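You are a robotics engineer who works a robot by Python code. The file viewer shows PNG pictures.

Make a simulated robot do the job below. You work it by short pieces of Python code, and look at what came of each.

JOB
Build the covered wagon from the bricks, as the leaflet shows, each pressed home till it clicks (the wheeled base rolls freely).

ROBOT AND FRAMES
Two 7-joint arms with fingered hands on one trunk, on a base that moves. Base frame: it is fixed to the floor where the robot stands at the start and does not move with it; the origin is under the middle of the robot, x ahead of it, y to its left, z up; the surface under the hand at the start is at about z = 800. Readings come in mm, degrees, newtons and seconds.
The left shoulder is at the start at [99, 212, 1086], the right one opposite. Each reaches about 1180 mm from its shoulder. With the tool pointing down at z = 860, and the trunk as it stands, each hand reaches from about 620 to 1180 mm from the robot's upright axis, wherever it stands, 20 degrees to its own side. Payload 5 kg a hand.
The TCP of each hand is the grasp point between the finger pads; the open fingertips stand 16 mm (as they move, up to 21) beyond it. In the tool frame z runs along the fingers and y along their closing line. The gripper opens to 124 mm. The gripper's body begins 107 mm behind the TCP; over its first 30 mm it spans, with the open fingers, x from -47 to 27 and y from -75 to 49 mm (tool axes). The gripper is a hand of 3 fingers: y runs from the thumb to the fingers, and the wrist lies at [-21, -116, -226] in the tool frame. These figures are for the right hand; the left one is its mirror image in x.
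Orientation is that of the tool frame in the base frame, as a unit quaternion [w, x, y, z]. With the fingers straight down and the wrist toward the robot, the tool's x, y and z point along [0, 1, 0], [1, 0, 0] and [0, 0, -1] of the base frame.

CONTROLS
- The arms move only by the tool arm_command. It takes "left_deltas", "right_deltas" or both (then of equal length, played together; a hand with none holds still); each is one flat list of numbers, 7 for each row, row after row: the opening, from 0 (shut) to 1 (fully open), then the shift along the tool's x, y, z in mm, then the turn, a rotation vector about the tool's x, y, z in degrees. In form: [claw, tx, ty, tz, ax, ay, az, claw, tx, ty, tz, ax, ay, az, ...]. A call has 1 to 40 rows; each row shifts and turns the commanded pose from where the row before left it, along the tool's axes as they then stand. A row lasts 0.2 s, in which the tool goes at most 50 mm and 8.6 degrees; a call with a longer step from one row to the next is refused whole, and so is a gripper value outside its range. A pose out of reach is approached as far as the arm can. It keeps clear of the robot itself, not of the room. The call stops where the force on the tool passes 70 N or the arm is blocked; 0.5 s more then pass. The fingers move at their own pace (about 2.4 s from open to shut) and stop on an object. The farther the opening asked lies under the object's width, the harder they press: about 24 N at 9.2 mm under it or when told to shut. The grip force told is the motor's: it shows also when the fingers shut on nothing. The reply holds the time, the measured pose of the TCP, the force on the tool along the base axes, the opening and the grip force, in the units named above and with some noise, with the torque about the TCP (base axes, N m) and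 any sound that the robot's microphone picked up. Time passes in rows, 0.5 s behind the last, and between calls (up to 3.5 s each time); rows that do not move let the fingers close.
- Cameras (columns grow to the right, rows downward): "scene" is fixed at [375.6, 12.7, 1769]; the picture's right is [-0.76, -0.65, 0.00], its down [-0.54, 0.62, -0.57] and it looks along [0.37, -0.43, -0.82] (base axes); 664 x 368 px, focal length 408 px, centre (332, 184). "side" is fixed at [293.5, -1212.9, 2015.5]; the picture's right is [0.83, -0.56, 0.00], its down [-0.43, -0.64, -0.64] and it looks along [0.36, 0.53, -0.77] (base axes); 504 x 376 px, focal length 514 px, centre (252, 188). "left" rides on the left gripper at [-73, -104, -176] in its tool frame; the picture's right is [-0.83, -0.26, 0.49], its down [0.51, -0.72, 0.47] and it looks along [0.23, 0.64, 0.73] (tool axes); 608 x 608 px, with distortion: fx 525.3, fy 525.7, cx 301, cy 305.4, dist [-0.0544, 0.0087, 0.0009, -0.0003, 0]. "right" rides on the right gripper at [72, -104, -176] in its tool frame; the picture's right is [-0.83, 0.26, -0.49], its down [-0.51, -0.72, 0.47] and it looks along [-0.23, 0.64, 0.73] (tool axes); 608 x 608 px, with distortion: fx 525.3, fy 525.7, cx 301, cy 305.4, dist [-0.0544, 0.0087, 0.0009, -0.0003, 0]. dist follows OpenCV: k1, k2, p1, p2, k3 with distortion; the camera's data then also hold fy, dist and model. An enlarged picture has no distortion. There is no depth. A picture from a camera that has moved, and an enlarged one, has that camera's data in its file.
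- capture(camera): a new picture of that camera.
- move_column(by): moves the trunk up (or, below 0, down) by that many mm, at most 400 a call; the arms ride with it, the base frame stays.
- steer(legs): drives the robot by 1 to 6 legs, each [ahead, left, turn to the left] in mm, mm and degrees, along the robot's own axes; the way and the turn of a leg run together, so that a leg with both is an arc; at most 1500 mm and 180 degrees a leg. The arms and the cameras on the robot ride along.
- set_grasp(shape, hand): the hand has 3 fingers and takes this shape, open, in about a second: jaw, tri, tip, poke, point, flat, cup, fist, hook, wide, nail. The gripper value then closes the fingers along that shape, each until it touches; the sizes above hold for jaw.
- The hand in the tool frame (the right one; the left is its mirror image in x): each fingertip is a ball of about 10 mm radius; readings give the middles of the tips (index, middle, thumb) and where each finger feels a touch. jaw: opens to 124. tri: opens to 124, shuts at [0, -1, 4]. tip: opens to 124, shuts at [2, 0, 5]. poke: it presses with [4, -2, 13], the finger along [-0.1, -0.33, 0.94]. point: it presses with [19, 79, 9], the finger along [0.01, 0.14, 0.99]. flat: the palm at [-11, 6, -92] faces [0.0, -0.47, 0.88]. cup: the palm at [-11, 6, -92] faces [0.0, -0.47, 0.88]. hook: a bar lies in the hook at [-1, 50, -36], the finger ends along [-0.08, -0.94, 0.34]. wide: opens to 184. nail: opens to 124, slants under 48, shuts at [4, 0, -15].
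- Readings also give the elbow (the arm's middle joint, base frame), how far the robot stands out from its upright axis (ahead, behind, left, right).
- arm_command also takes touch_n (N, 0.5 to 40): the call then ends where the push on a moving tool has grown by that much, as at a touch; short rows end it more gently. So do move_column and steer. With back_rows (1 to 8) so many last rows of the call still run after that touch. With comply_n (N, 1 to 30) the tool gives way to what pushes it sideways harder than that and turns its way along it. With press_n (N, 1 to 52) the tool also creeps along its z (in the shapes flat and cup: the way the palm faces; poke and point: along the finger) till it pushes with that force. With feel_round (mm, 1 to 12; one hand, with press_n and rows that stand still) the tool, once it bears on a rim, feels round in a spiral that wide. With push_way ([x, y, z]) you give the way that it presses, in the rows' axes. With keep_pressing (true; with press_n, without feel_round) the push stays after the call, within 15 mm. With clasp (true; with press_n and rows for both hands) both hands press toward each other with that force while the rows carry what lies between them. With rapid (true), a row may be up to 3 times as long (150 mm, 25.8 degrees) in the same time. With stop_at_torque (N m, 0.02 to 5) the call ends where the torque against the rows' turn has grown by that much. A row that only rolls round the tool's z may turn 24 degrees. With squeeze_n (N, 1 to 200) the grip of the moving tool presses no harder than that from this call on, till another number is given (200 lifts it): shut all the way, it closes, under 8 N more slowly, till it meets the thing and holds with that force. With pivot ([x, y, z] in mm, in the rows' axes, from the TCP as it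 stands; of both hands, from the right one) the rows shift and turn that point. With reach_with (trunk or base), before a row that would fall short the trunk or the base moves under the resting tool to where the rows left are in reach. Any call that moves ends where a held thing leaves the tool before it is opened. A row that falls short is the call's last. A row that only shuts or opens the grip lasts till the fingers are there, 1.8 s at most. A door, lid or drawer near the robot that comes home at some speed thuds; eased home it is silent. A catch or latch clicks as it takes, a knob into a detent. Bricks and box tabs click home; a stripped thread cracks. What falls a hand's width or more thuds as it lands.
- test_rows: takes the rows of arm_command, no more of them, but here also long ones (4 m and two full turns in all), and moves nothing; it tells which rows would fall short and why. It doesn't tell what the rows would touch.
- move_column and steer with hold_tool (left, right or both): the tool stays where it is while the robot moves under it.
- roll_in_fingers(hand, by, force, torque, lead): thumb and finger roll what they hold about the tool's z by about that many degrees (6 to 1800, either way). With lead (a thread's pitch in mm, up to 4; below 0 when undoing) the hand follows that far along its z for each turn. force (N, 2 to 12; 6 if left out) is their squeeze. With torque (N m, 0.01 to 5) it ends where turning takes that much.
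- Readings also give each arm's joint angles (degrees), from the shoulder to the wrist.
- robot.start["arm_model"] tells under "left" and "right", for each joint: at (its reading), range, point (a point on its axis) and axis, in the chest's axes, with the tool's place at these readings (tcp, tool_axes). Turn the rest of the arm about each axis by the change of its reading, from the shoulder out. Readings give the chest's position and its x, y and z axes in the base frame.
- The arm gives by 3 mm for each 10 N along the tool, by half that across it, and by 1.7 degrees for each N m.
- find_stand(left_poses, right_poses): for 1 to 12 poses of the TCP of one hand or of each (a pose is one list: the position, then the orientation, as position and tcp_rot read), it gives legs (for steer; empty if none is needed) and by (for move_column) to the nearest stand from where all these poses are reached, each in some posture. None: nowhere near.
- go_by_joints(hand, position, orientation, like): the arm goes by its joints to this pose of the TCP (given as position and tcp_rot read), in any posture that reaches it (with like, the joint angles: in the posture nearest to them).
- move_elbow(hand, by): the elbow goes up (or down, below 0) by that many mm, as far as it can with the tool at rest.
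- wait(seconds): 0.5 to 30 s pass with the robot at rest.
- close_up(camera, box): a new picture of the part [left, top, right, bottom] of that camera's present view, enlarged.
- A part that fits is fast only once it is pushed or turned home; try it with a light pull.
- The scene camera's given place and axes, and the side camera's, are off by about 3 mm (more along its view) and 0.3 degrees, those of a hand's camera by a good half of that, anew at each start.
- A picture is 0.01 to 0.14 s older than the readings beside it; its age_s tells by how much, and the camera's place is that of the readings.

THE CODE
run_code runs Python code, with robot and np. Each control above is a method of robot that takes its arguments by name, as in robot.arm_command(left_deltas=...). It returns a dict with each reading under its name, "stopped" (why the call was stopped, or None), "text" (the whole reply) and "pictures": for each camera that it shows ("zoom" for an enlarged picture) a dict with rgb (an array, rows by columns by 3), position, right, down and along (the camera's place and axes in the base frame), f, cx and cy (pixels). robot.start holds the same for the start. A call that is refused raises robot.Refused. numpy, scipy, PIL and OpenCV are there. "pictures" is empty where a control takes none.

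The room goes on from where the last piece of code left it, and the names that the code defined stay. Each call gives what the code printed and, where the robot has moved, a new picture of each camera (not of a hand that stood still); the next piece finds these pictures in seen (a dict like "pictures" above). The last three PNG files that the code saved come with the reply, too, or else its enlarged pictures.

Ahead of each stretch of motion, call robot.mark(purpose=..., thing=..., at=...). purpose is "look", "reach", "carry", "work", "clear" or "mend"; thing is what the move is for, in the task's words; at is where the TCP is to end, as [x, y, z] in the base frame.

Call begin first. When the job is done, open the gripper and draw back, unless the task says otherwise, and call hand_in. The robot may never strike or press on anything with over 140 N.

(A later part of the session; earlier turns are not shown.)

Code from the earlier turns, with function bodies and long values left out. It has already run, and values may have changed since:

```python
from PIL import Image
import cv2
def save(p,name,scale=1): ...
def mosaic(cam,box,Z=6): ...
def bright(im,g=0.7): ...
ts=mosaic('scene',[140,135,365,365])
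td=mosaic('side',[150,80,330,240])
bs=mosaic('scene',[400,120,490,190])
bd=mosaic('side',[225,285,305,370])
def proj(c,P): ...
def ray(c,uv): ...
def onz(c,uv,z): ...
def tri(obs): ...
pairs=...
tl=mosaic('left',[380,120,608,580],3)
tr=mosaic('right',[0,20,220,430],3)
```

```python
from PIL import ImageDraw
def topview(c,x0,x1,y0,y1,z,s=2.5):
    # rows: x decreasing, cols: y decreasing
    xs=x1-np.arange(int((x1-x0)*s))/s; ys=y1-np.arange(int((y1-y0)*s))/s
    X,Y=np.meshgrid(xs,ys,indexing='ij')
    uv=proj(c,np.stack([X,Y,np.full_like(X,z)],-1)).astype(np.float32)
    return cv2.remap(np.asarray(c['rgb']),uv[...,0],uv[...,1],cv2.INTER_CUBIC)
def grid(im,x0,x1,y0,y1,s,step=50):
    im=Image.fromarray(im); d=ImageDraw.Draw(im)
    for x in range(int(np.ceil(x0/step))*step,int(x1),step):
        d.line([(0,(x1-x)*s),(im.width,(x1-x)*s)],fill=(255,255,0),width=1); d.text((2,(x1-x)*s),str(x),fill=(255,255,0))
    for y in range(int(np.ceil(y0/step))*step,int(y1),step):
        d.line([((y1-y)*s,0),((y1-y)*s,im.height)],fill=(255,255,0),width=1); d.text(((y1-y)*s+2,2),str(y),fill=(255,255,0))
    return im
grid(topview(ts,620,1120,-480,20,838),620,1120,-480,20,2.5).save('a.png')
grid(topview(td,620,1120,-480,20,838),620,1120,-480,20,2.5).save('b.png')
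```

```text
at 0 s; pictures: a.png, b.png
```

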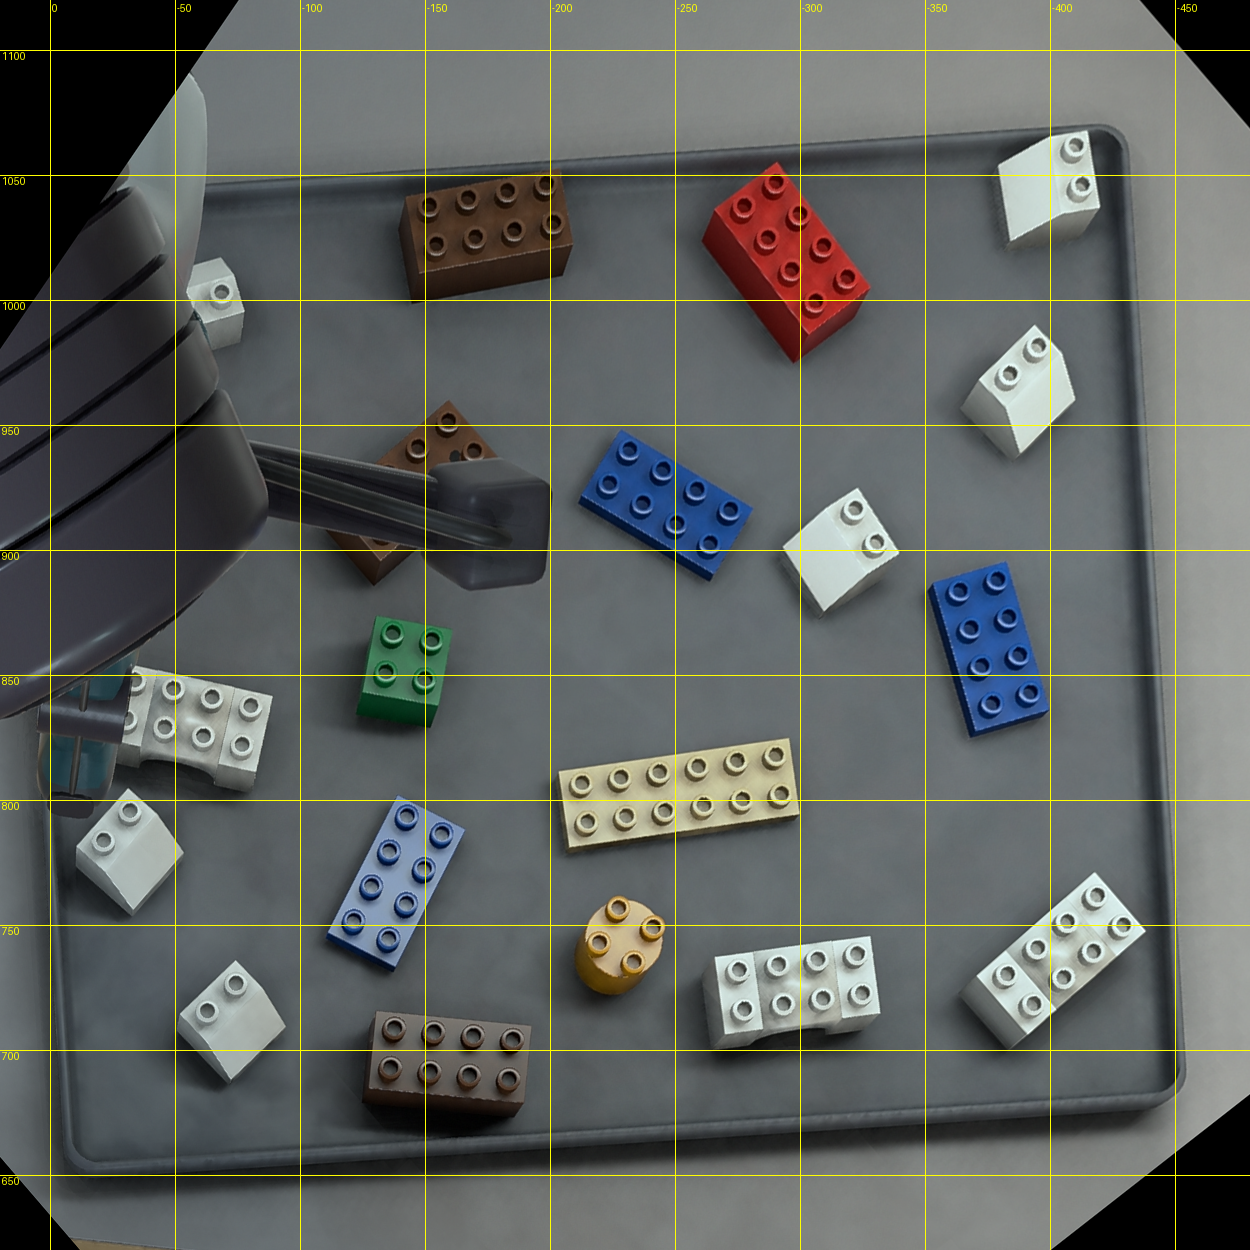

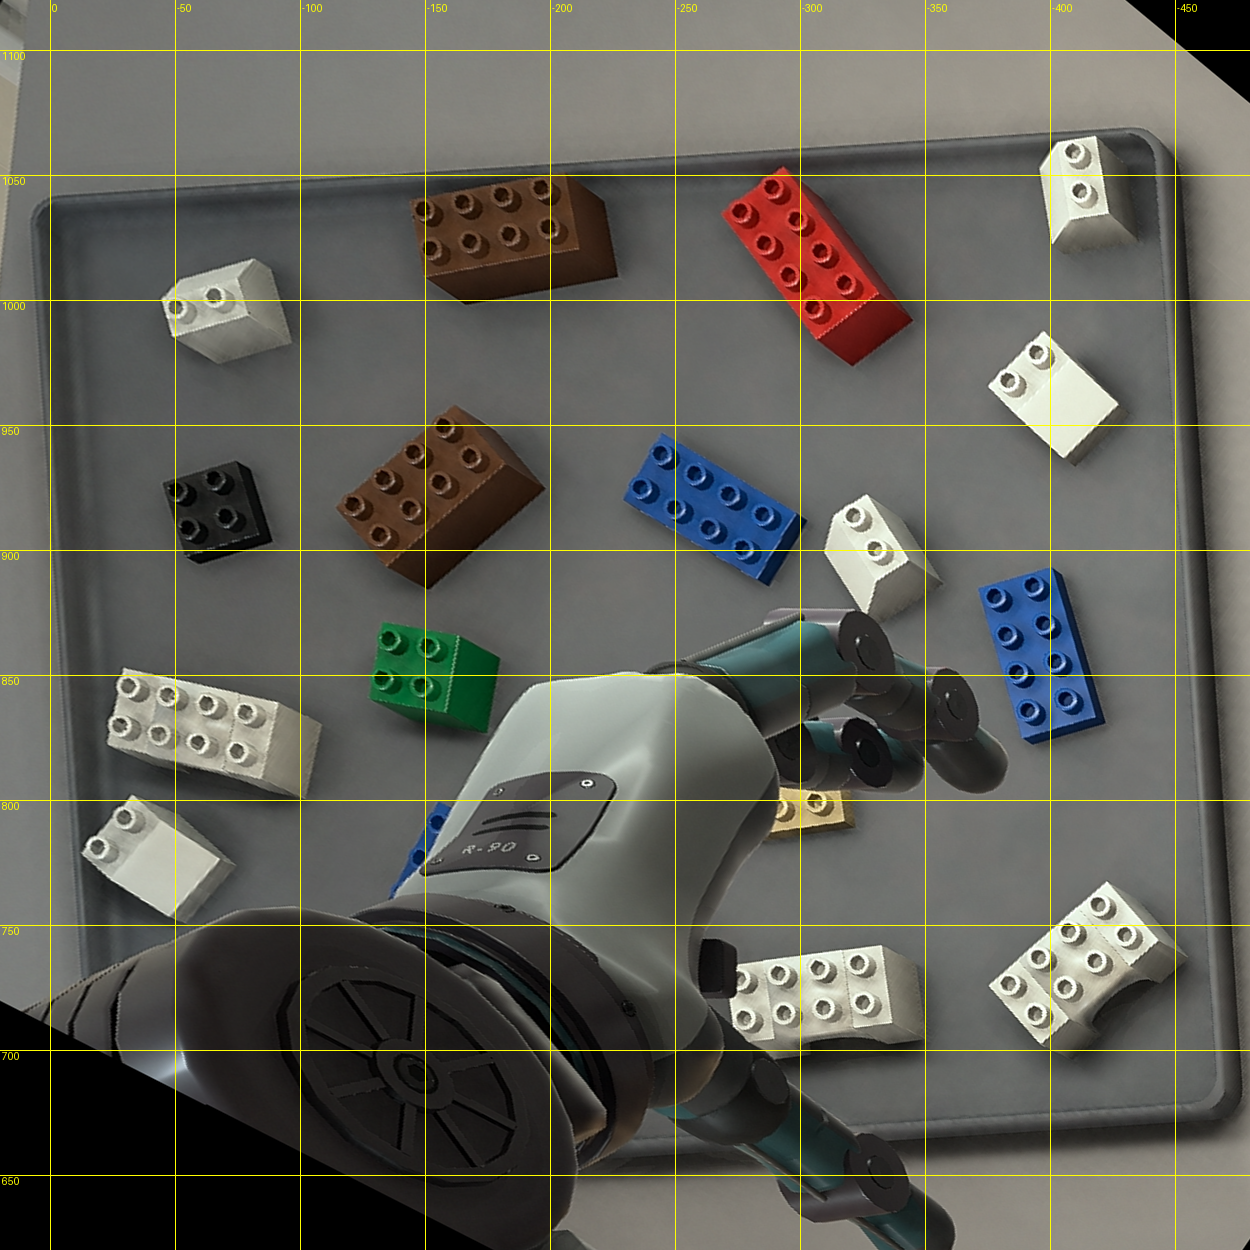

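```python
src_code = r'''
import numpy as np, cv2
from scipy.spatial.transform import Rotation as Rot
from scipy.ndimage import map_coordinates, gaussian_filter
from scipy.optimize import least_squares
from PIL import Image, ImageDraw
G=dict(p=16.0,gap=0.1,H=19.2,h=6.4,sh=4.5,ro=4.7,ri=3.0,lip=3.5)
KIND={'b24':(4,2,'H'),'p24':(4,2,'h'),'b22':(2,2,'H'),'p22':(2,2,'h'),'arch':(4,2,'H'),'slope':(2,2,'H'),'round':(2,2,'H'),'p26':(6,2,'h'),'base':(8,4,'base')}
def height(kind): 
    k=KIND[kind][2]; return 9.6 if k=='base' else G[k]
def studs(kind):
    nx,ny,_=KIND[kind]; p=G['p']
    S=[((i-(nx-1)/2)*p,(j-(ny-1)/2)*p) for i in range(nx) for j in range(ny)]
    if kind=='slope': S=[s for s in S if s[1]>0]   # slope falls toward -y
    return np.array(S)
def model(kind,step=2.0,nring=16,use_studs=True):
    nx,ny,_=KIND[kind]; H=height(kind); a=nx*G['p']/2-G['gap']; b=ny*G['p']/2-G['gap']
    P=[];T=[];N1=[];N2=[];tag=[]
    def seg(A,B,n1,n2,t):
        A=np.array(A,float);B=np.array(B,float);L=np.linalg.norm(B-A);n=max(1,int(round(L/step)))
        for u in (np.arange(n)+.5)/n:
            P.append(A+u*(B-A));T.append((B-A)/L);N1.append(n1);N2.append(n2);tag.append(t)
    Z=(0,0,1);X=(1,0,0);Y=(0,1,0);mX=(-1,0,0);mY=(0,-1,0);mZ=(0,0,-1)
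    if kind=='round':
        for t in np.arange(48)*2*np.pi/48:
            c,s=np.cos(t),np.sin(t)
            P.append((a*c,a*s,H));T.append((-s,c,0));N1.append(Z);N2.append((c,s,0));tag.append('top')
    elif kind=='slope':
        l=G['lip']; sn=np.array([0,-(H-l),b]);sn/=np.linalg.norm(sn)
        seg((-a,b,H),(a,b,H),Z,Y,'top'); seg((-a,0,H),(a,0,H),Z,sn,'crease'); seg((-a,-b,l),(a,-b,l),sn,mY,'lip')
        seg((-a,b,0),(a,b,0),Y,mZ,'bot'); seg((-a,-b,0),(a,-b,0),mY,mZ,'bot')
        for sx in(-1,1):
            n=(sx,0,0)
            seg((sx*a,0,H),(sx*a,b,H),Z,n,'top'); seg((sx*a,0,H),(sx*a,-b,l),sn,n,'slant'); seg((sx*a,-b,0),(sx*a,b,0),n,mZ,'bot')
            seg((sx*a,b,0),(sx*a,b,H),n,Y,'vert'); seg((sx*a,-b,0),(sx*a,-b,l),n,mY,'vert')
    else:
        for sy in(-1,1):
            n=(0,sy,0); seg((-a,sy*b,H),(a,sy*b,H),Z,n,'top')
            if kind=='arch':
                seg((-a,sy*b,0),(-16,sy*b,0),n,mZ,'bot'); seg((16,sy*b,0),(a,sy*b,0),n,mZ,'bot')
            elif kind!='base': seg((-a,sy*b,0),(a,sy*b,0),n,mZ,'bot')
        for sx in(-1,1):
            n=(sx,0,0); seg((sx*a,-b,H),(sx*a,b,H),Z,n,'top')
            if kind!='base':
                seg((sx*a,-b,0),(sx*a,b,0),n,mZ,'bot')
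                for sy in(-1,1): seg((sx*a,sy*b,0),(sx*a,sy*b,H),n,(0,sy,0),'vert')
    if use_studs:
      for sx,sy in studs(kind):
        for t in np.arange(nring)*2*np.pi/nring:
            c,s=np.cos(t),np.sin(t)
            for r,tg in((G['ri'],'ri'),(G['ro'],'ro')):
                P.append((sx+r*c,sy+r*s,H+G['sh']));T.append((-s,c,0));N1.append(Z);N2.append(Z);tag.append(tg)
    return dict(P=np.array(P,float),T=np.array(T,float),N1=np.array(N1,float),N2=np.array(N2,float),tag=np.array(tag))
def Rz(d): return Rot.from_euler('z',d,degrees=True).as_matrix()
def Rv(v): return Rot.from_rotvec(np.array(v,float),degrees=True).as_matrix()
def mk(p,R):
    T=np.eye(4);T[:3,:3]=R;T[:3,3]=p;return T
def pose4(x,y,z,yaw): return mk([x,y,z],Rz(yaw))
def ap(T,P): return np.asarray(P,float)@T[:3,:3].T+T[:3,3]
def yawof(T): return np.degrees(np.arctan2(T[1,0],T[0,0]))
def camcorr(c,d):
    # d: shift (3, camera axes), turn (3, camera axes, deg)
    A=np.stack([c['right'],c['down'],c['along']],1); U,_,V=np.linalg.svd(A); A=U@V
    B=A@Rv(d[3:6]); o=dict(c); o['position']=c['position']+A@np.array(d[:3]); o['right'],o['down'],o['along']=B.T
    return o
def prep(c,sig=1.0):
    k='_g%.1f'%sig
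    if k not in c:
        im=np.sqrt(np.asarray(c['rgb']).astype(np.float32)/255.+0.01)
        c[k]=cv2.GaussianBlur(im,(0,0),sig)
    return c[k]
def samp(im,uv):
    sh=uv.shape[:-1]; u=uv.reshape(-1,uv.shape[-2],2).astype(np.float32)
    return cv2.remap(im,u[...,0],u[...,1],cv2.INTER_CUBIC,borderMode=cv2.BORDER_REPLICATE).reshape(sh+(3,))
'''
open('lib1.py','w').write(src_code); exec(src_code)
def visible(c,M,T):
    P=ap(T,M['P']); v=c['position']-P; v/=np.linalg.norm(v,axis=1,keepdims=True)
    d1=np.sum(M['N1']@T[:3,:3].T*v,1); d2=np.sum(M['N2']@T[:3,:3].T*v,1)
    uv=proj(c,P); h,w=c['rgb'].shape[:2]
    return (np.maximum(d1,d2)>0.05)&(uv[:,0]>4)&(uv[:,0]<w-5)&(uv[:,1]>4)&(uv[:,1]<h-5)
def overlay(c,items,box=None,scale=1,g=0.75):
    im=bright(np.asarray(c['rgb']),g); 
    if box is None: box=[0,0,im.shape[1],im.shape[0]]
    box=[int(max(0,box[0])),int(max(0,box[1])),int(min(im.shape[1],box[2])),int(min(im.shape[0],box[3]))]
    im=Image.fromarray(im[box[1]:box[3],box[0]:box[2]]); im=im.resize((int(im.width*scale),int(im.height*scale)),Image.BICUBIC); d=ImageDraw.Draw(im)
    for kind,T in items:
        M=model(kind,1.5,20) if isinstance(kind,str) else kind
        v=visible(c,M,T); uv=(proj(c,ap(T,M['P'][v]))-np.array(box[:2])+.5)*scale-.5
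        for u,w in uv: d.rectangle([u-.5,w-.5,u+.5,w+.5],fill=(255,0,255))
    return im
# first poses from clicked studs in the top views (px), stud height by kind
def tv(u,v,c,z):
    P=np.array([1120-v/2.5,20-u/2.5,838.]); return onz(c,proj(c,P),z)
ZT=814.3
click={'brownA':('b24',ts,[(429,206),(545,184),(436,245),(552,223)]),
'brownB':('b24',td,[(351,505),(445,427),(379,535),(471,456)]),
'brownC':('b24',ts,[(393,1028),(512,1039),(389,1068),(508,1079)]),
'red':('b24',ts,[(774,183),(846,278),(742,207),(814,302)]),
'blueA':('p24',ts,[(629,450),(729,510),(608,483),(709,544)]),
'blueB':('p24',ts,[(995,580),(1028,692),(958,591),(991,704)]),
'blueC':('p24',ts,[(406,816),(353,920),(441,833),(388,938)]),
'green':('b22',ts,[(391,633),(431,639),(385,672),(424,679)]),
'black':('p22',td,[(177,491),(216,480),(187,528),(226,516)]),
'archA':('arch',td,[(129,686),(246,712),(120,725),(238,751)]),
'archB':('arch',ts,[(738,970),(855,954),(743,1010),(861,993)]),
'archC':('arch',ts,[(1005,975),(1095,895),(1031,1004),(1121,925)]),
'round':('round',ts,[(617,908),(652,927),(598,943),(633,961)]),
'tan':('p26',ts,[(581,783),(775,756),(586,821),(780,794)])}
B={}
for n,(k,c,pts) in click.items():
    Q=np.array([tv(u,v,c,ZT+height(k)+4.5) for u,v in pts]); m=Q.mean(0); d=Q[1]-Q[0]+Q[3]-Q[2]
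    B[n]=[k,np.array([m[0],m[1],ZT,np.degrees(np.arctan2(d[1],d[0]))])]
sl={'slA':(ts,(1074,147),(1081,186),(1010,200)),'slB':(ts,(1008,374),(1036,345),(1050,420)),'slC':(ts,(853,510),(876,543),(810,570)),
'slD':(ts,(103,840),(129,811),(160,870)),'slE':(ts,(207,1011),(235,983),(260,1050)),'slF':(td,(177,307),(216,297),(190,250))}
for n,(c,a,b,f) in sl.items():
    a,b,f=[tv(*q,c,838) for q in(a,b,f)]; m=(a+b)/2; d=(b-a)/np.linalg.norm(b-a); ny=np.array([-d[1],d[0],0])
    if ny@(f-m)>0: d=-d; ny=-ny
    m=m-8*ny; B[n]=['slope',np.array([m[0],m[1],ZT,np.degrees(np.arctan2(d[1],d[0]))])]
Q=onz(bd,np.array([(456,186),(254,288),(522,745),(731,636)])/2,844); m=Q.mean(0); d=Q[0]+Q[1]-Q[2]-Q[3]
B['base']=['base',np.array([m[0],m[1],844-4.5-9.6,np.degrees(np.arctan2(d[1],d[0]))])]
for n,(k,p) in B.items(): print(n,k,p.round(1))
overlay(ts,[(k,pose4(*p)) for k,p in B.values()]).save('a.png')
overlay(tl,[(k,pose4(*p)) for k,p in B.values()]).save('b.png')
```

```text
brownA b24 [1034.2 -176.2  814.3  -79.3]
brownB b24 [ 927.6 -144.7  814.3  -49.8]
brownC b24 [ 698.6 -160.2  814.3  -95.3]
red b24 [1023.  -297.6  814.3 -142.8]
blueA p24 [ 928.8 -251.1  814.3 -121. ]
blueB p24 [ 870.  -382.5  814.3 -163.7]
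blueC p24 [ 774.7 -140.9  814.3  153.1]
green b22 [ 857.7 -143.1  814.3  -99.3]
black p22 [925.2 -48.2 814.3 -73.6]
archA arch [ 832.5  -53.4  814.3 -102.5]
archB arch [ 727.3 -299.7  814.3  -82. ]
archC arch [ 740.1 -405.2  814.3  -48.5]
round round [ 746.1 -230.   814.3 -117.9]
tan p26 [ 810.5 -255.8  814.3  -82.1]
slA slope [1052.  -403.1  814.3 -169.8]
slB slope [ 970.6 -394.5  814.3  -44. ]
slC slope [ 904.8 -319.2  814.3 -145.1]
slD slope [784.4 -32.4 814.3 -41.9]
slE slope [715.5 -74.1 814.3 -45. ]
slF slope [1006.8  -56.7  814.3  104.4]
base base [ 627.3 -779.7  829.9   84.4]
at 0 s; pictures: a.png, b.png
```

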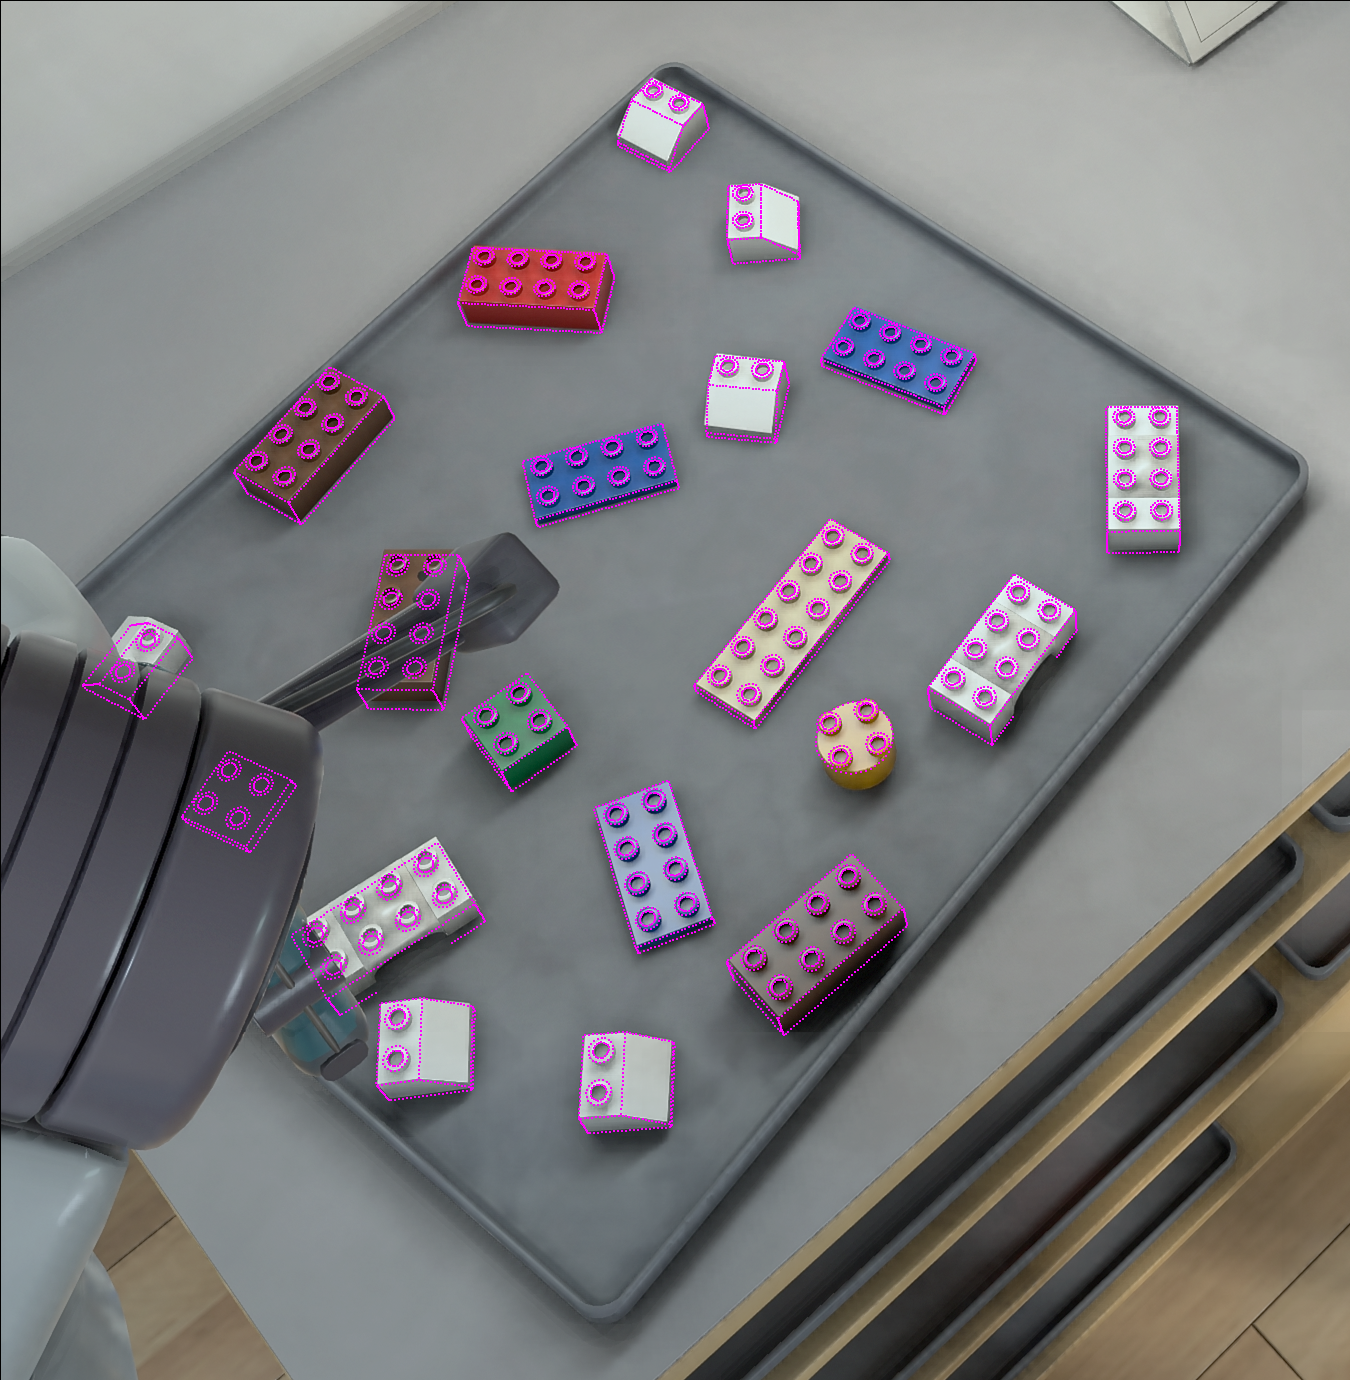

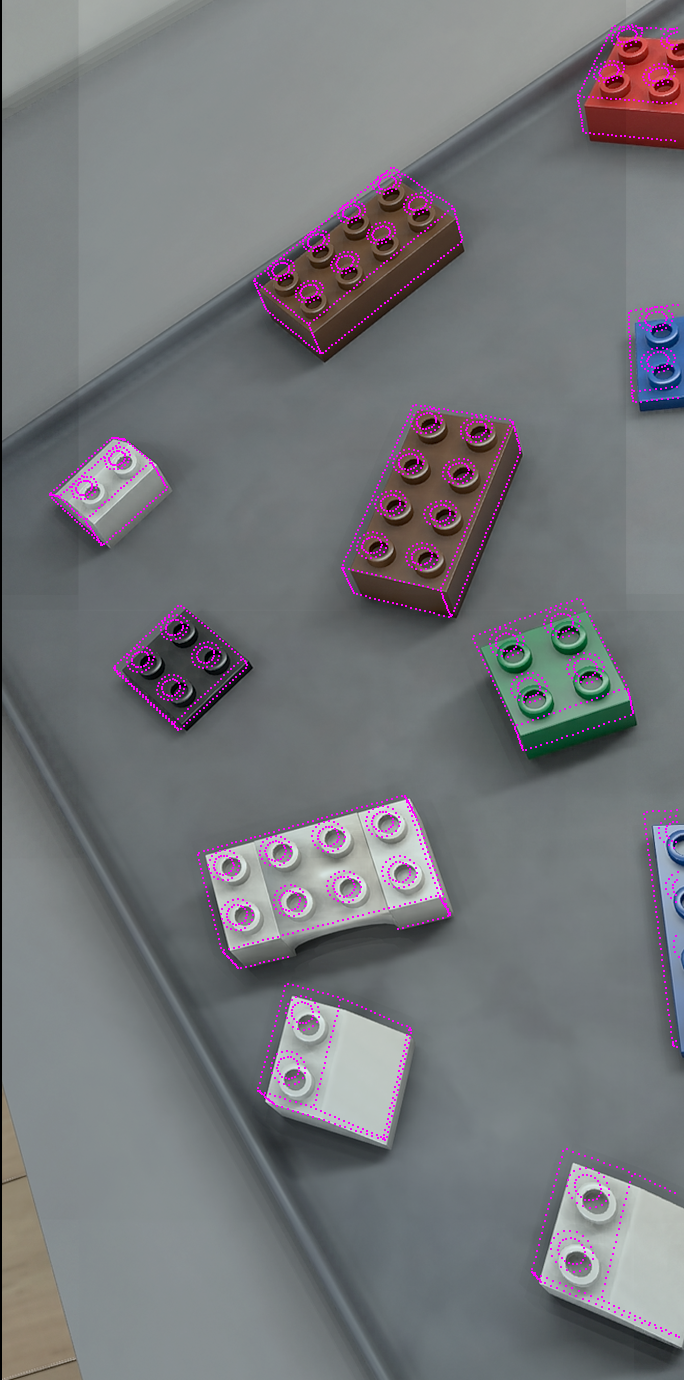

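```python
src2=r'''
def edgeinfo(c,M,T,mask=None):
    v=visible(c,M,T)
    if mask is not None: v&=mask
    P=ap(T,M['P'][v]); uv=proj(c,P); t=proj(c,P+0.2*M['T'][v]@T[:3,:3].T)-uv
    L=np.linalg.norm(t,axis=1); t/=np.maximum(L,1e-9)[:,None]
    return np.where(v)[0],uv,np.stack([-t[:,1],t[:,0]],1)
def grads(c,sig):
    k='_d%.1f'%sig
    if k not in c:
        im=prep(c,sig); c[k]=(cv2.Sobel(im,cv2.CV_32F,1,0,ksize=1)/2,cv2.Sobel(im,cv2.CV_32F,0,1,ksize=1)/2)
    return c[k]
def escore(c,uv,n,sig=1.2):
    gx,gy=grads(c,sig); a=samp(gx,uv); b=samp(gy,uv)
    gn=np.linalg.norm(a*n[...,0:1]+b*n[...,1:2],axis=-1); gt=np.linalg.norm(-a*n[...,1:2]+b*n[...,0:1],axis=-1)
    g=np.maximum(gn-gt,0); return g/(g+0.03)
def coarse(c,M,T,R=16,mask=None,sig=1.2):
    i,uv,n=edgeinfo(c,M,T,mask)
    if len(i)<10: return np.zeros(2),0
    d=np.stack(np.meshgrid(np.arange(-R,R+1),np.arange(-R,R+1)),-1).reshape(-1,2)
    s=escore(c,uv[None]+d[:,None],n[None],sig).mean(1); k=s.argmax()
    return d[k].astype(float),s[k]
def match(c,M,T,rng=3,shift=(0,0),mask=None,sig=0.8,thr=0.008):
    i,uv,n=edgeinfo(c,M,T,mask)
    if len(i)<3: return i,uv,n,np.zeros(len(i))
    uv=uv+np.array(shift); o=np.arange(-rng,rng+.01,.25)
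    q=uv[:,None]+o[None,:,None]*n[:,None]
    gx,gy=grads(c,sig); a=samp(gx,q); b=samp(gy,q); nn=n[:,None]
    gn=np.linalg.norm(a*nn[...,0:1]+b*nn[...,1:2],axis=-1); gt=np.linalg.norm(-a*nn[...,1:2]+b*nn[...,0:1],axis=-1)
    pk=np.zeros_like(gn,bool); pk[:,1:-1]=(gn[:,1:-1]>=gn[:,:-2])&(gn[:,1:-1]>=gn[:,2:])
    sc=gn*pk*(gn>1.5*gt)*np.exp(-.5*(o/(rng*.7))**2); k=sc.argmax(1); r=np.arange(len(k)); g=gn[r,k]*(sc[r,k]>0)
    w=np.where(g>thr,g/(g+0.02),0)
    return i,uv+o[k][:,None]*n,n,w
'''
open('lib2.py','w').write(src2); exec(src2)
views={'ts':('scene',ts,['brownA','brownC','red','blueA','blueB','blueC','green','archB','archC','round','tan','slA','slB','slC','slD','slE']),
'td':('side',td,['brownA','brownB','red','blueA','blueB','green','black','archA','archB','archC','slA','slB','slC','slD','slF']),
'tl':('left',tl,['brownA','brownB','green','black','archA','slD','slE','slF','red']),
'tr':('right',tr,['red','blueB','archC','slA','slB','slC','blueA']),
'bs':('scene',bs,['base']),'bd':('side',bd,['base'])}
names=list(B); cams=['scene','side','left','right']
CC={k:np.zeros(6) for k in cams}
gk=['H','h','sh','ro','ri','lip','gap','p']
SIG={'scene':[2,2,4,.3,.3,.3],'side':[2,2,4,.3,.3,.3],'left':[1.2,1.2,2.4,.18,.18,.18],'right':[1.2,1.2,2.4,.18,.18,.18]}
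for v in views.values(): grads(v[1],0.8); grads(v[1],1.2)
def bundle(rng,first=False,freeG=()):
    global ZT
    obs=[]
    for vn,(cam,c,bl) in views.items():
        cc=camcorr(c,CC[cam])
        for n in bl:
            k,p=B[n]; M=model(k); T=pose4(*p)
            sh=coarse(cc,M,T,16)[0] if first else (0,0)
            i,uv,nr,w=match(cc,M,T,rng,sh); s=w>0
            obs.append((vn,n,i[s],uv[s],nr[s],w[s]))
    G0=dict(G); M0={k:model(k) for k in KIND}; dM={}
    for g in freeG:
        G[g]+=1e-3; dM[g]={k:(model(k)['P']-M0[k]['P'])/1e-3 for k in KIND}; G[g]=G0[g]
    x0=np.concatenate([np.concatenate([CC[k] for k in cams]),np.concatenate([B[n][1][[0,1,3]] for n in names]),[ZT,B['base'][1][2]],np.zeros(len(freeG))])
    nb=24+3*len(names)
    def res(x,detail=False):
        out=[]; cs={vn:camcorr(v[1],x[6*cams.index(v[0]):][:6]) for vn,v in views.items()}
        Ps={k:M0[k]['P']+sum(dM[g][k]*x[nb+2+j] for j,g in enumerate(freeG)) for k in KIND}
        for vn,n,i,uv,nr,w in obs:
            q=x[24+3*names.index(n):][:3]; T=pose4(q[0],q[1],x[nb+1] if n=='base' else x[nb],q[2])
            e=np.sum((proj(cs[vn],ap(T,Ps[B[n][0]][i]))-uv)*nr,1)
            out.append(e if detail else e*w)
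        if detail: return out
        e=np.concatenate(out); e=np.sign(e)*np.sqrt(2*.7**2*(np.sqrt(1+(e/.7)**2)-1))/3
        return np.concatenate([e]+[x[6*j:6*j+6]/SIG[k] for j,k in enumerate(cams)])
    r=least_squares(res,x0,max_nfev=8); x=r.x
    for j,k in enumerate(cams): CC[k]=x[6*j:6*j+6]
    ZT=x[nb]
    for j,n in enumerate(names): q=x[24+3*j:][:3]; B[n][1]=np.array([q[0],q[1],x[nb+1] if n=='base' else ZT,q[2]])
    for j,g in enumerate(freeG): G[g]+=x[nb+2+j]
    e=res(x,True); print('rms',np.sqrt(np.mean(np.concatenate(e)**2)).round(2),'ZT',round(ZT,2),{k:round(v,2) for k,v in G.items()})
    return obs,e
import time; t=time.time()
bundle(3,True); print(time.time()-t)
bundle(3,False,('H','h','sh','ro','ri','lip'))
obs,e=bundle(2.5,False,('H','h','sh','ro','ri','lip','gap'))
print(CC); print(time.time()-t)
```

```text
rms 2.56 ZT 805.46 {'p': 16.0, 'gap': 0.1, 'H': 19.2, 'h': 6.4, 'sh': 4.5, 'ro': 4.7, 'ri': 3.0, 'lip': 3.5}
16.318665504455566
rms 0.76 ZT 807.2 {'p': 16.0, 'gap': 0.1, 'H': np.float64(18.54), 'h': np.float64(5.64), 'sh': np.float64(4.15), 'ro': np.float64(4.56), 'ri': np.float64(2.94), 'lip': np.float64(4.35)}
rms 0.62 ZT 808.62 {'p': 16.0, 'gap': np.float64(0.22), 'H': np.float64(18.61), 'h': np.float64(5.71), 'sh': np.float64(4.09), 'ro': np.float64(4.53), 'ri': np.float64(2.94), 'lip': np.float64(6.31)}
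{'scene': array([ 2.88637583, -1.40224772, -4.45225683, -0.3044841 ,  0.01421233,
       -0.04973876]), 'side': array([ 2.00344229, -0.51671744, -0.7658094 , -0.18444715, -0.03857585,
        0.05221321]), 'left': array([-0.42454846,  0.571014  , -1.302616  , -0.03226127, -0.079576  ,
        0.11134813]), 'right': array([-0.81590531, -0.21574502,  3.63920068, -0.42965482,  0.0646444 ,
        0.32406685])}
37.66781759262085
at 0 s; pictures: none, as the robot has not moved
```

```python
obs,e=bundle(3,True,('H','h','sh','ro','ri','lip','gap'))
obs,e=bundle(2.5,False,('H','h','sh','ro','ri','lip','gap'))
obs,e=bundle(2,False,('H','h','sh','ro','ri','lip','gap'))
print(CC)
for o,ee in zip(obs,e): print(o[0],o[1],len(ee),np.sqrt(np.mean(ee**2)).round(2),end=' | ')
its=[(k,pose4(*p)) for k,p in B.values()]
overlay(camcorr(tr,CC['right']),its,[0,150,660,1050],1.6).save('a.png')
overlay(camcorr(tl,CC['left']),its,[0,380,684,1200],1.6).save('b.png')
```

```text
rms 2.26 ZT 807.6 {'p': 16.0, 'gap': np.float64(0.25), 'H': np.float64(18.7), 'h': np.float64(5.61), 'sh': np.float64(4.07), 'ro': np.float64(4.48), 'ri': np.float64(2.94), 'lip': np.float64(6.62)}
rms 0.66 ZT 807.71 {'p': 16.0, 'gap': np.float64(0.24), 'H': np.float64(18.66), 'h': np.float64(5.62), 'sh': np.float64(4.06), 'ro': np.float64(4.5), 'ri': np.float64(2.94), 'lip': np.float64(6.56)}
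rms 0.51 ZT 807.76 {'p': 16.0, 'gap': np.float64(0.23), 'H': np.float64(18.64), 'h': np.float64(5.69), 'sh': np.float64(4.1), 'ro': np.float64(4.53), 'ri': np.float64(2.93), 'lip': np.float64(6.52)}
{'scene': array([ 2.85885659, -0.80488752, -3.98842276, -0.30409367,  0.07221306,
        0.01207194]), 'side': array([ 0.89595989,  0.3050091 , -0.99316481, -0.20384308, -0.00927927,
        0.12942689]), 'left': array([ 0.0027555 ,  0.85506753, -0.9352494 , -0.01719432, -0.00096734,
        0.16456479]), 'right': array([-0.27289479, -1.17533938,  3.51770925, -0.19969426,  0.08986114,
        0.14268176])}
ts brownA 415 0.37 | ts brownC 407 0.58 | ts red 420 0.39 | ts blueA 377 0.32 | ts blueB 392 0.4 | ts blueC 359 0.54 | ts green 224 0.42 | ts archB 397 0.47 | ts archC 373 0.37 | ts round 161 0.47 | ts tan 580 0.39 | ts slA 181 0.59 | ts slB 186 0.51 | ts slC 177 0.52 | ts slD 191 0.41 | ts slE 174 0.44 | td brownA 406 0.46 | td brownB 412 0.41 | td red 420 0.34 | td blueA 368 0.49 | td blueB 394 0.57 | td green 239 0.43 | td black 220 0.47 | td archA 399 0.41 | td archB 369 0.46 | td archC 386 0.35 | td slA 181 0.4 | td slB 178 0.66 | td slC 189 0.37 | td slD 192 0.38 | td slF 192 0.46 | tl brownA 423 0.32 | tl brownB 425 0.52 | tl green 226 0.53 | tl black 225 0.57 | tl archA 396 0.51 | tl slD 188 0.5 | tl slE 152 0.45 | tl slF 197 0.3 | tl red 173 0.38 | tr red 205 1.1 | tr blueB 182 1.26 | tr archC 304 0.84 | tr slA 84 0.99 | tr slB 71 1.2 | tr slC 77 0.95 | tr blueA 47 0.97 | bs base 944 0.45 | bd base 1187 0.4 |
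at 0 s; pictures: a.png, b.png
```

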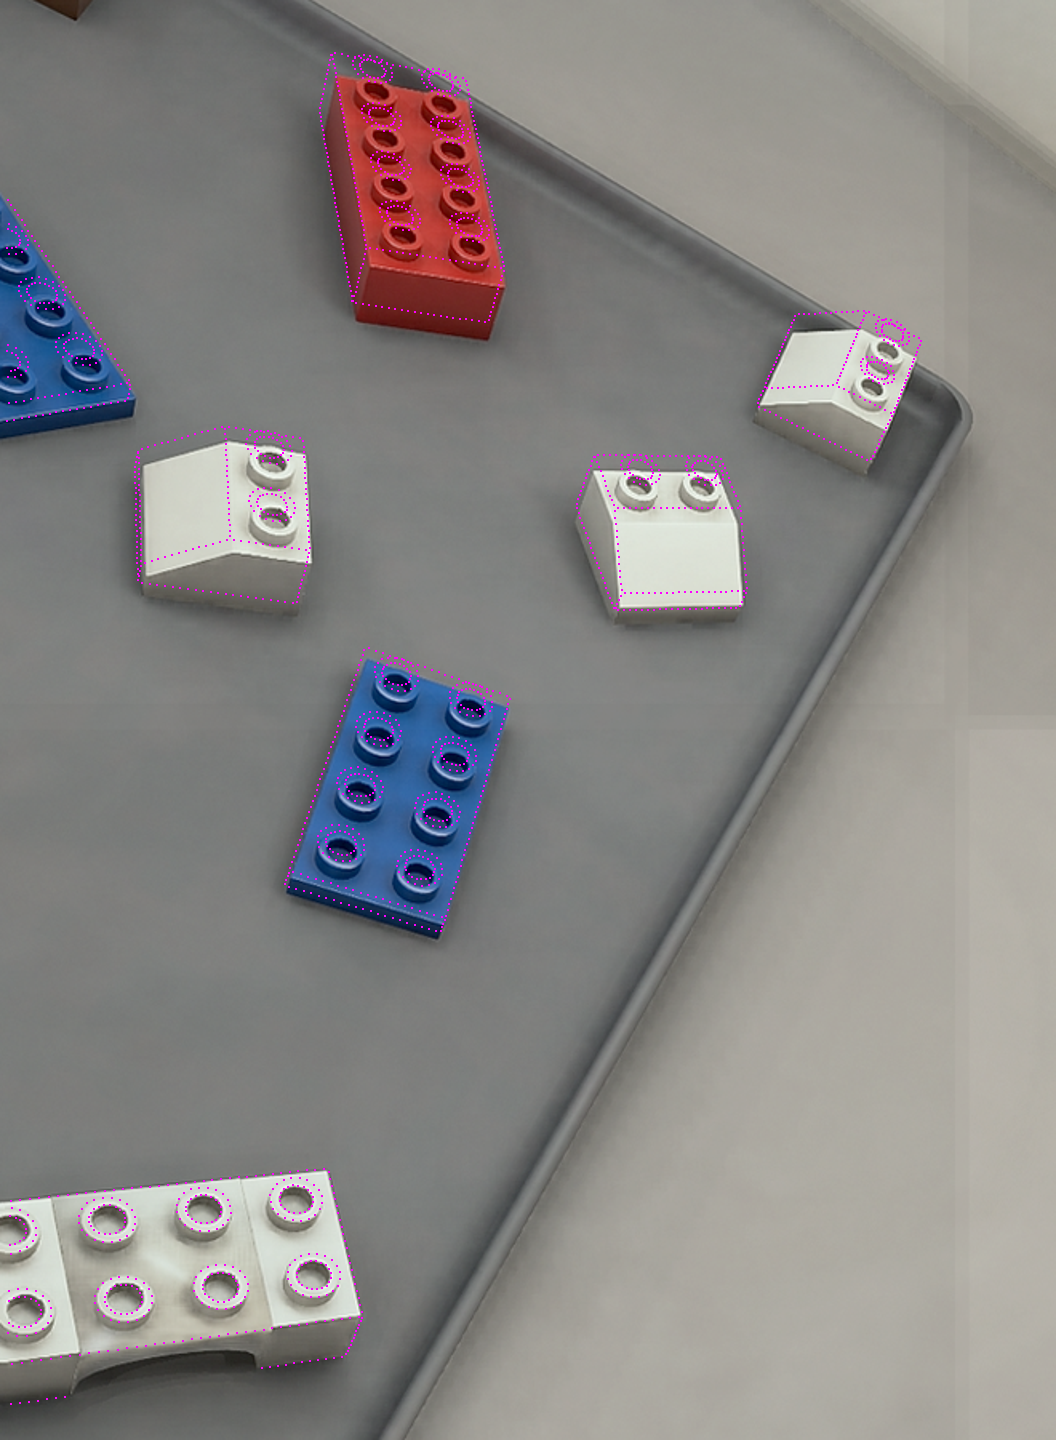

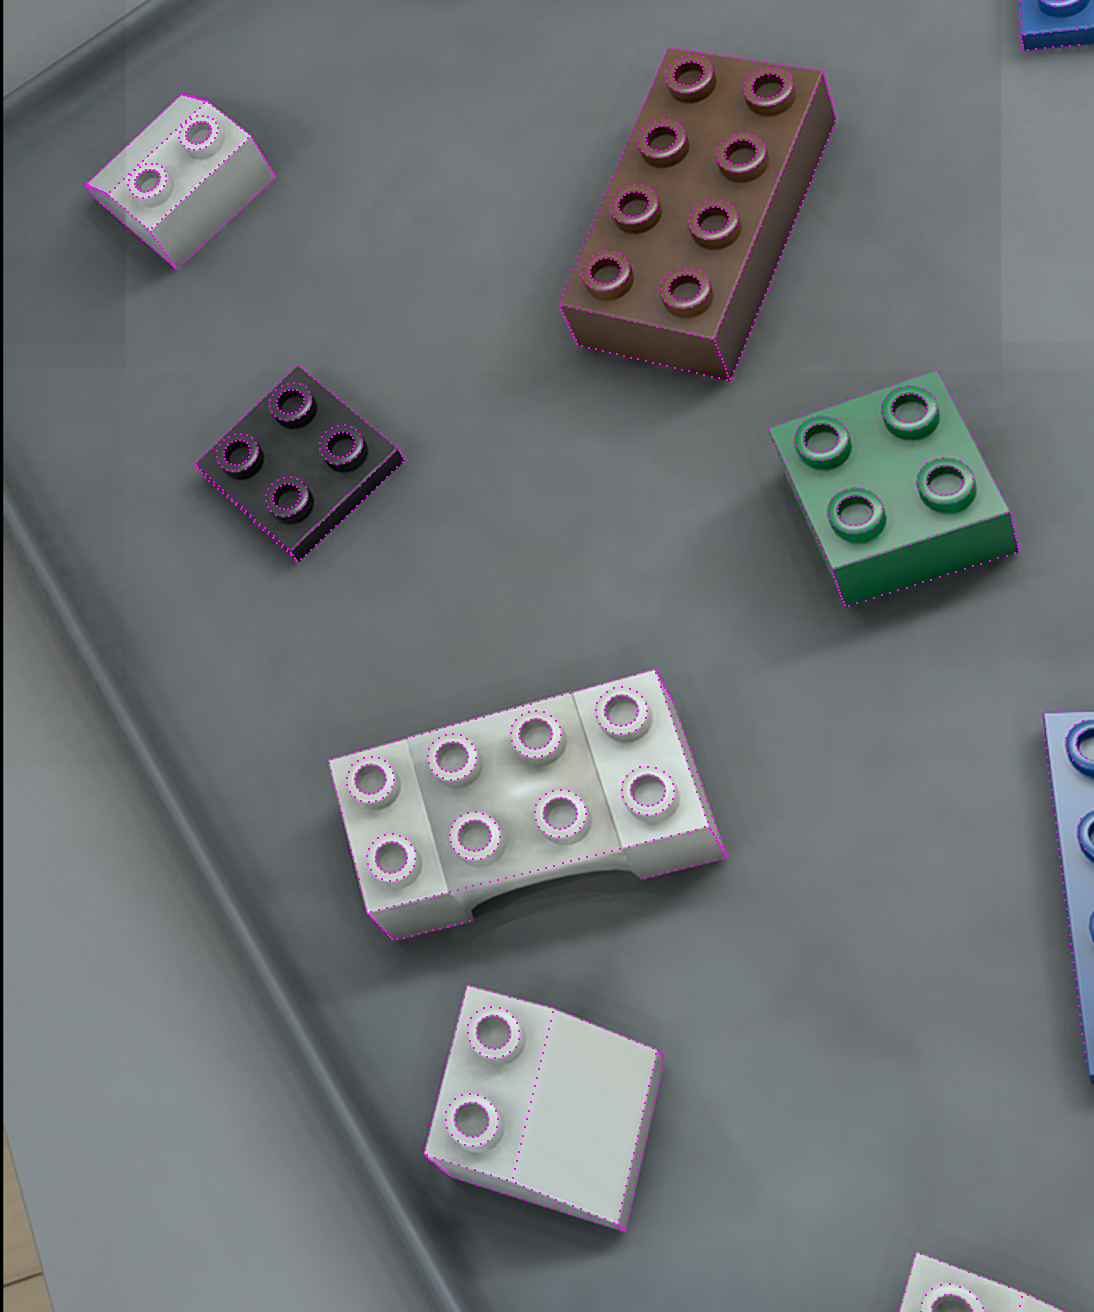

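```python
for n in views['tr'][2]:
    k,p=B[n]; print(n,coarse(camcorr(tr,CC['right']),model(k),pose4(*p),30),coarse(tr,model(k),pose4(*p),30))
print({k:v for k,v in tr.items() if k!='rgb' and k[0]!='_'})
for box in([0,20,202,222],[0,220,202,422]):
    p=robot.close_up(camera='right',box=box)['pictures']['zoom']; print({k:v for k,v in p.items() if k!='rgb'})
```

```text
red (array([ 1., 12.]), np.float64(0.6396120406827571)) (array([-7.,  7.]), np.float64(0.6797910184648553))
blueB (array([0., 5.]), np.float64(0.6361819893950826)) (array([-7.,  3.]), np.float64(0.671000164357487))
archC (array([0., 0.]), np.float64(0.6026948701049543)) (array([-7.,  1.]), np.float64(0.622519712088303))
slA (array([-4., 11.]), np.float64(0.6258596022493575)) (array([-9.,  5.]), np.float64(0.6331044591676268))
slB (array([-2.,  9.]), np.float64(0.6242301463333658)) (array([-8.,  5.]), np.float64(0.6409591151709095))
slC (array([2., 9.]), np.float64(0.5923004840420028)) (array([-7.,  5.]), np.float64(0.6155480361994413))
blueA (array([ 4., 10.]), np.float64(0.6836917943447289)) (array([-6.,  6.]), np.float64(0.6622688107834597))
{'position': array([ 517.2, -481.2, 1293.5]), 'right': array([ 0.2609, -0.8301,  0.4928]), 'down': array([-0.7227, -0.5063, -0.4704]), 'along': array([ 0.6399, -0.2335, -0.7321]), 'f': 1575.8999999999999, 'cx': 903.0, 'cy': 856.1999999999999}
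{'position': array([ 517.2, -481.2, 1293.5]), 'right': array([ 0.2609, -0.8301,  0.4928]), 'down': array([-0.7227, -0.5063, -0.4704]), 'along': array([ 0.6399, -0.2335, -0.7321]), 'f': 1508.1, 'cx': 893.2, 'cy': 847.7, 'age_s': 0.031}
{'position': array([ 517.2, -481.2, 1293.5]), 'right': array([ 0.2609, -0.8301,  0.4928]), 'down': array([-0.7227, -0.5063, -0.4704]), 'along': array([ 0.6399, -0.2335, -0.7321]), 'f': 1538.1, 'cx': 898.3, 'cy': 257.9, 'age_s': 0.031}
at 0 s; pictures: 070_zoom.png, 071_zoom.png
```

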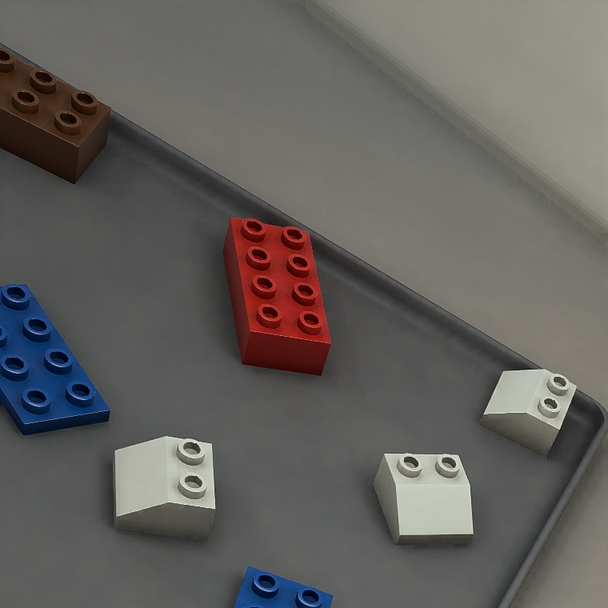

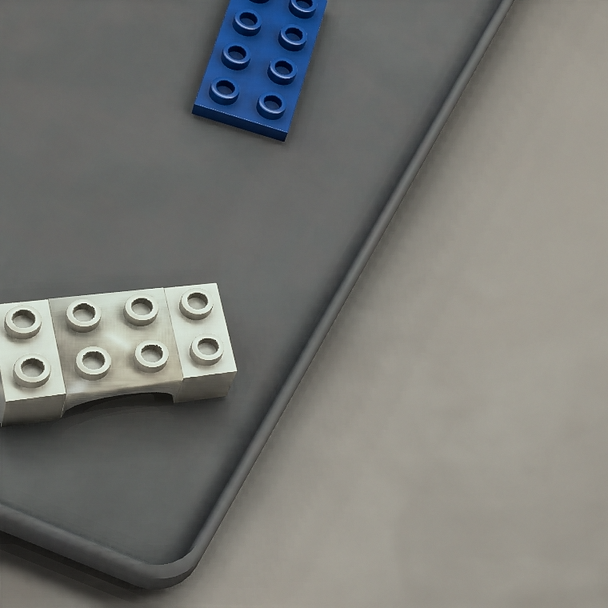

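```python
src3=r'''
def gauss(res,x0,prior,it=6,c=0.7,sig=2.0,eps=1e-3):
    # res(x)->(e,w); prior(x)->vector
    x=np.array(x0,float)
    for k in range(it):
        e,w=res(x); p=prior(x); J=np.empty((len(e),len(x))); Jp=np.empty((len(p),len(x)))
        for j in range(len(x)):
            y=x.copy(); y[j]+=eps; J[:,j]=(res(y)[0]-e)/eps; Jp[:,j]=(prior(y)-p)/eps
        dx=np.zeros(len(x))
        for m in range(8):
            ee=e+J@dx; cc=c*(8 if (m<2 and k==0) else 1)
            W=w**2/(1+(ee/cc)**2)/sig**2
            A=J.T@(J*W[:,None])+Jp.T@Jp+1e-9*np.eye(len(x)); dx=-np.linalg.solve(A,J.T@(W*e)+Jp.T@p)
        x=x+dx
        if np.abs(dx).max()<0.02: break
    return x,np.sqrt(np.diag(np.linalg.inv(A)))
'''
open('lib3.py','w').write(src3); exec(src3)
def bundle(rng,first=False,freeG=()):
    global ZT
    obs=[]
    for vn,(cam,c,bl) in views.items():
        cc=camcorr(c,CC[cam])
        for n in bl:
            k,p=B[n]; M=model(k); T=pose4(*p)
            sh=coarse(cc,M,T,16)[0] if first else (0,0)
            i,uv,nr,w=match(cc,M,T,rng,sh); s=w>0
            obs.append((vn,n,i[s],uv[s],nr[s],w[s]))
    G0=dict(G); M0={k:model(k) for k in KIND}; dM={}
    for g in freeG:
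        G[g]+=1e-4; dM[g]={k:(model(k)['P']-M0[k]['P'])/1e-4 for k in KIND}; G[g]=G0[g]
    x0=np.concatenate([np.concatenate([CC[k] for k in cams]),np.concatenate([B[n][1][[0,1,3]] for n in names]),[ZT,B['base'][1][2]],np.zeros(len(freeG))])
    nb=24+3*len(names); W=np.concatenate([o[5] for o in obs])
    def res(x,detail=False):
        out=[]; cs={vn:camcorr(v[1],x[6*cams.index(v[0]):][:6]) for vn,v in views.items()}
        Ps={k:M0[k]['P']+sum(dM[g][k]*x[nb+2+j] for j,g in enumerate(freeG)) for k in KIND}
        for vn,n,i,uv,nr,w in obs:
            q=x[24+3*names.index(n):][:3]; T=pose4(q[0],q[1],x[nb+1] if n=='base' else x[nb],q[2])
            out.append(np.sum((proj(cs[vn],ap(T,Ps[B[n][0]][i]))-uv)*nr,1))
        return out if detail else (np.concatenate(out),W)
    x,sd=gauss(res,x0,lambda x:np.concatenate([x[6*j:6*j+6]/SIG[k] for j,k in enumerate(cams)]),it=3)
    for j,k in enumerate(cams): CC[k]=x[6*j:6*j+6]
    ZT=x[nb]
    for j,n in enumerate(names): q=x[24+3*j:][:3]; B[n][1]=np.array([q[0],q[1],x[nb+1] if n=='base' else ZT,q[2]])
    for j,g in enumerate(freeG): G[g]+=x[nb+2+j]
    e=res(x,True); print('rms',np.sqrt(np.mean(np.concatenate(e)**2)).round(2),'ZT',round(ZT,2),sd[nb].round(2),{k:round(float(v),2) for k,v in G.items()})
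    return obs,e
fg=('H','h','sh','ro','ri','lip','gap','p')
obs,e=bundle(3,True,fg);obs,e=bundle(2.5,False,fg);obs,e=bundle(2,False,fg)
print(CC)
for o,ee in zip(obs,e): print(o[0],o[1],len(ee),np.sqrt(np.mean(ee**2)).round(2),end=' | ')
```

```text
rms 0.67 ZT 806.0 1.93 {'p': 15.98, 'gap': 0.23, 'H': 18.66, 'h': 5.76, 'sh': 4.08, 'ro': 4.53, 'ri': 2.93, 'lip': 6.54}
rms 0.52 ZT 806.07 1.92 {'p': 15.98, 'gap': 0.23, 'H': 18.66, 'h': 5.76, 'sh': 4.09, 'ro': 4.54, 'ri': 2.93, 'lip': 6.53}
rms 0.42 ZT 805.99 1.92 {'p': 15.98, 'gap': 0.23, 'H': 18.67, 'h': 5.77, 'sh': 4.11, 'ro': 4.55, 'ri': 2.93, 'lip': 6.53}
{'scene': array([ 1.01096724, -0.15921101, -1.08178285, -0.32121164,  0.01997559,
        0.06733752]), 'side': array([ 0.80394654, -0.73414823,  3.58537208, -0.20752628,  0.02827142,
        0.15614812]), 'left': array([-0.27243883,  0.89670557,  2.499221  ,  0.02751099, -0.04525124,
        0.2002364 ]), 'right': array([ 0.98827183,  0.06387825, -1.39622873,  0.21383815,  0.13003329,
        0.11962481])}
ts brownA 417 0.36 | ts brownC 406 0.6 | ts red 421 0.4 | ts blueA 381 0.38 | ts blueB 397 0.39 | ts blueC 359 0.54 | ts green 223 0.4 | ts archB 396 0.47 | ts archC 376 0.4 | ts round 160 0.49 | ts tan 579 0.4 | ts slA 177 0.52 | ts slB 187 0.52 | ts slC 175 0.51 | ts slD 191 0.41 | ts slE 174 0.44 | td brownA 403 0.39 | td brownB 409 0.34 | td red 420 0.32 | td blueA 361 0.3 | td blueB 391 0.34 | td green 238 0.42 | td black 220 0.37 | td archA 399 0.39 | td archB 372 0.47 | td archC 387 0.36 | td slA 182 0.36 | td slB 176 0.59 | td slC 187 0.31 | td slD 192 0.37 | td slF 191 0.43 | tl brownA 422 0.31 | tl brownB 423 0.53 | tl green 226 0.53 | tl black 223 0.61 | tl archA 392 0.45 | tl slD 188 0.47 | tl slE 152 0.46 | tl slF 197 0.33 | tl red 173 0.37 | tr red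 415 0.27 | tr blueB 372 0.48 | tr archC 315 0.53 | tr slA 171 0.35 | tr slB 182 0.39 | tr slC 178 0.46 | tr blueA 161 0.33 | bs base 936 0.42 | bd base 1188 0.41 |
at 0 s; pictures: none, as the robot has not moved
```

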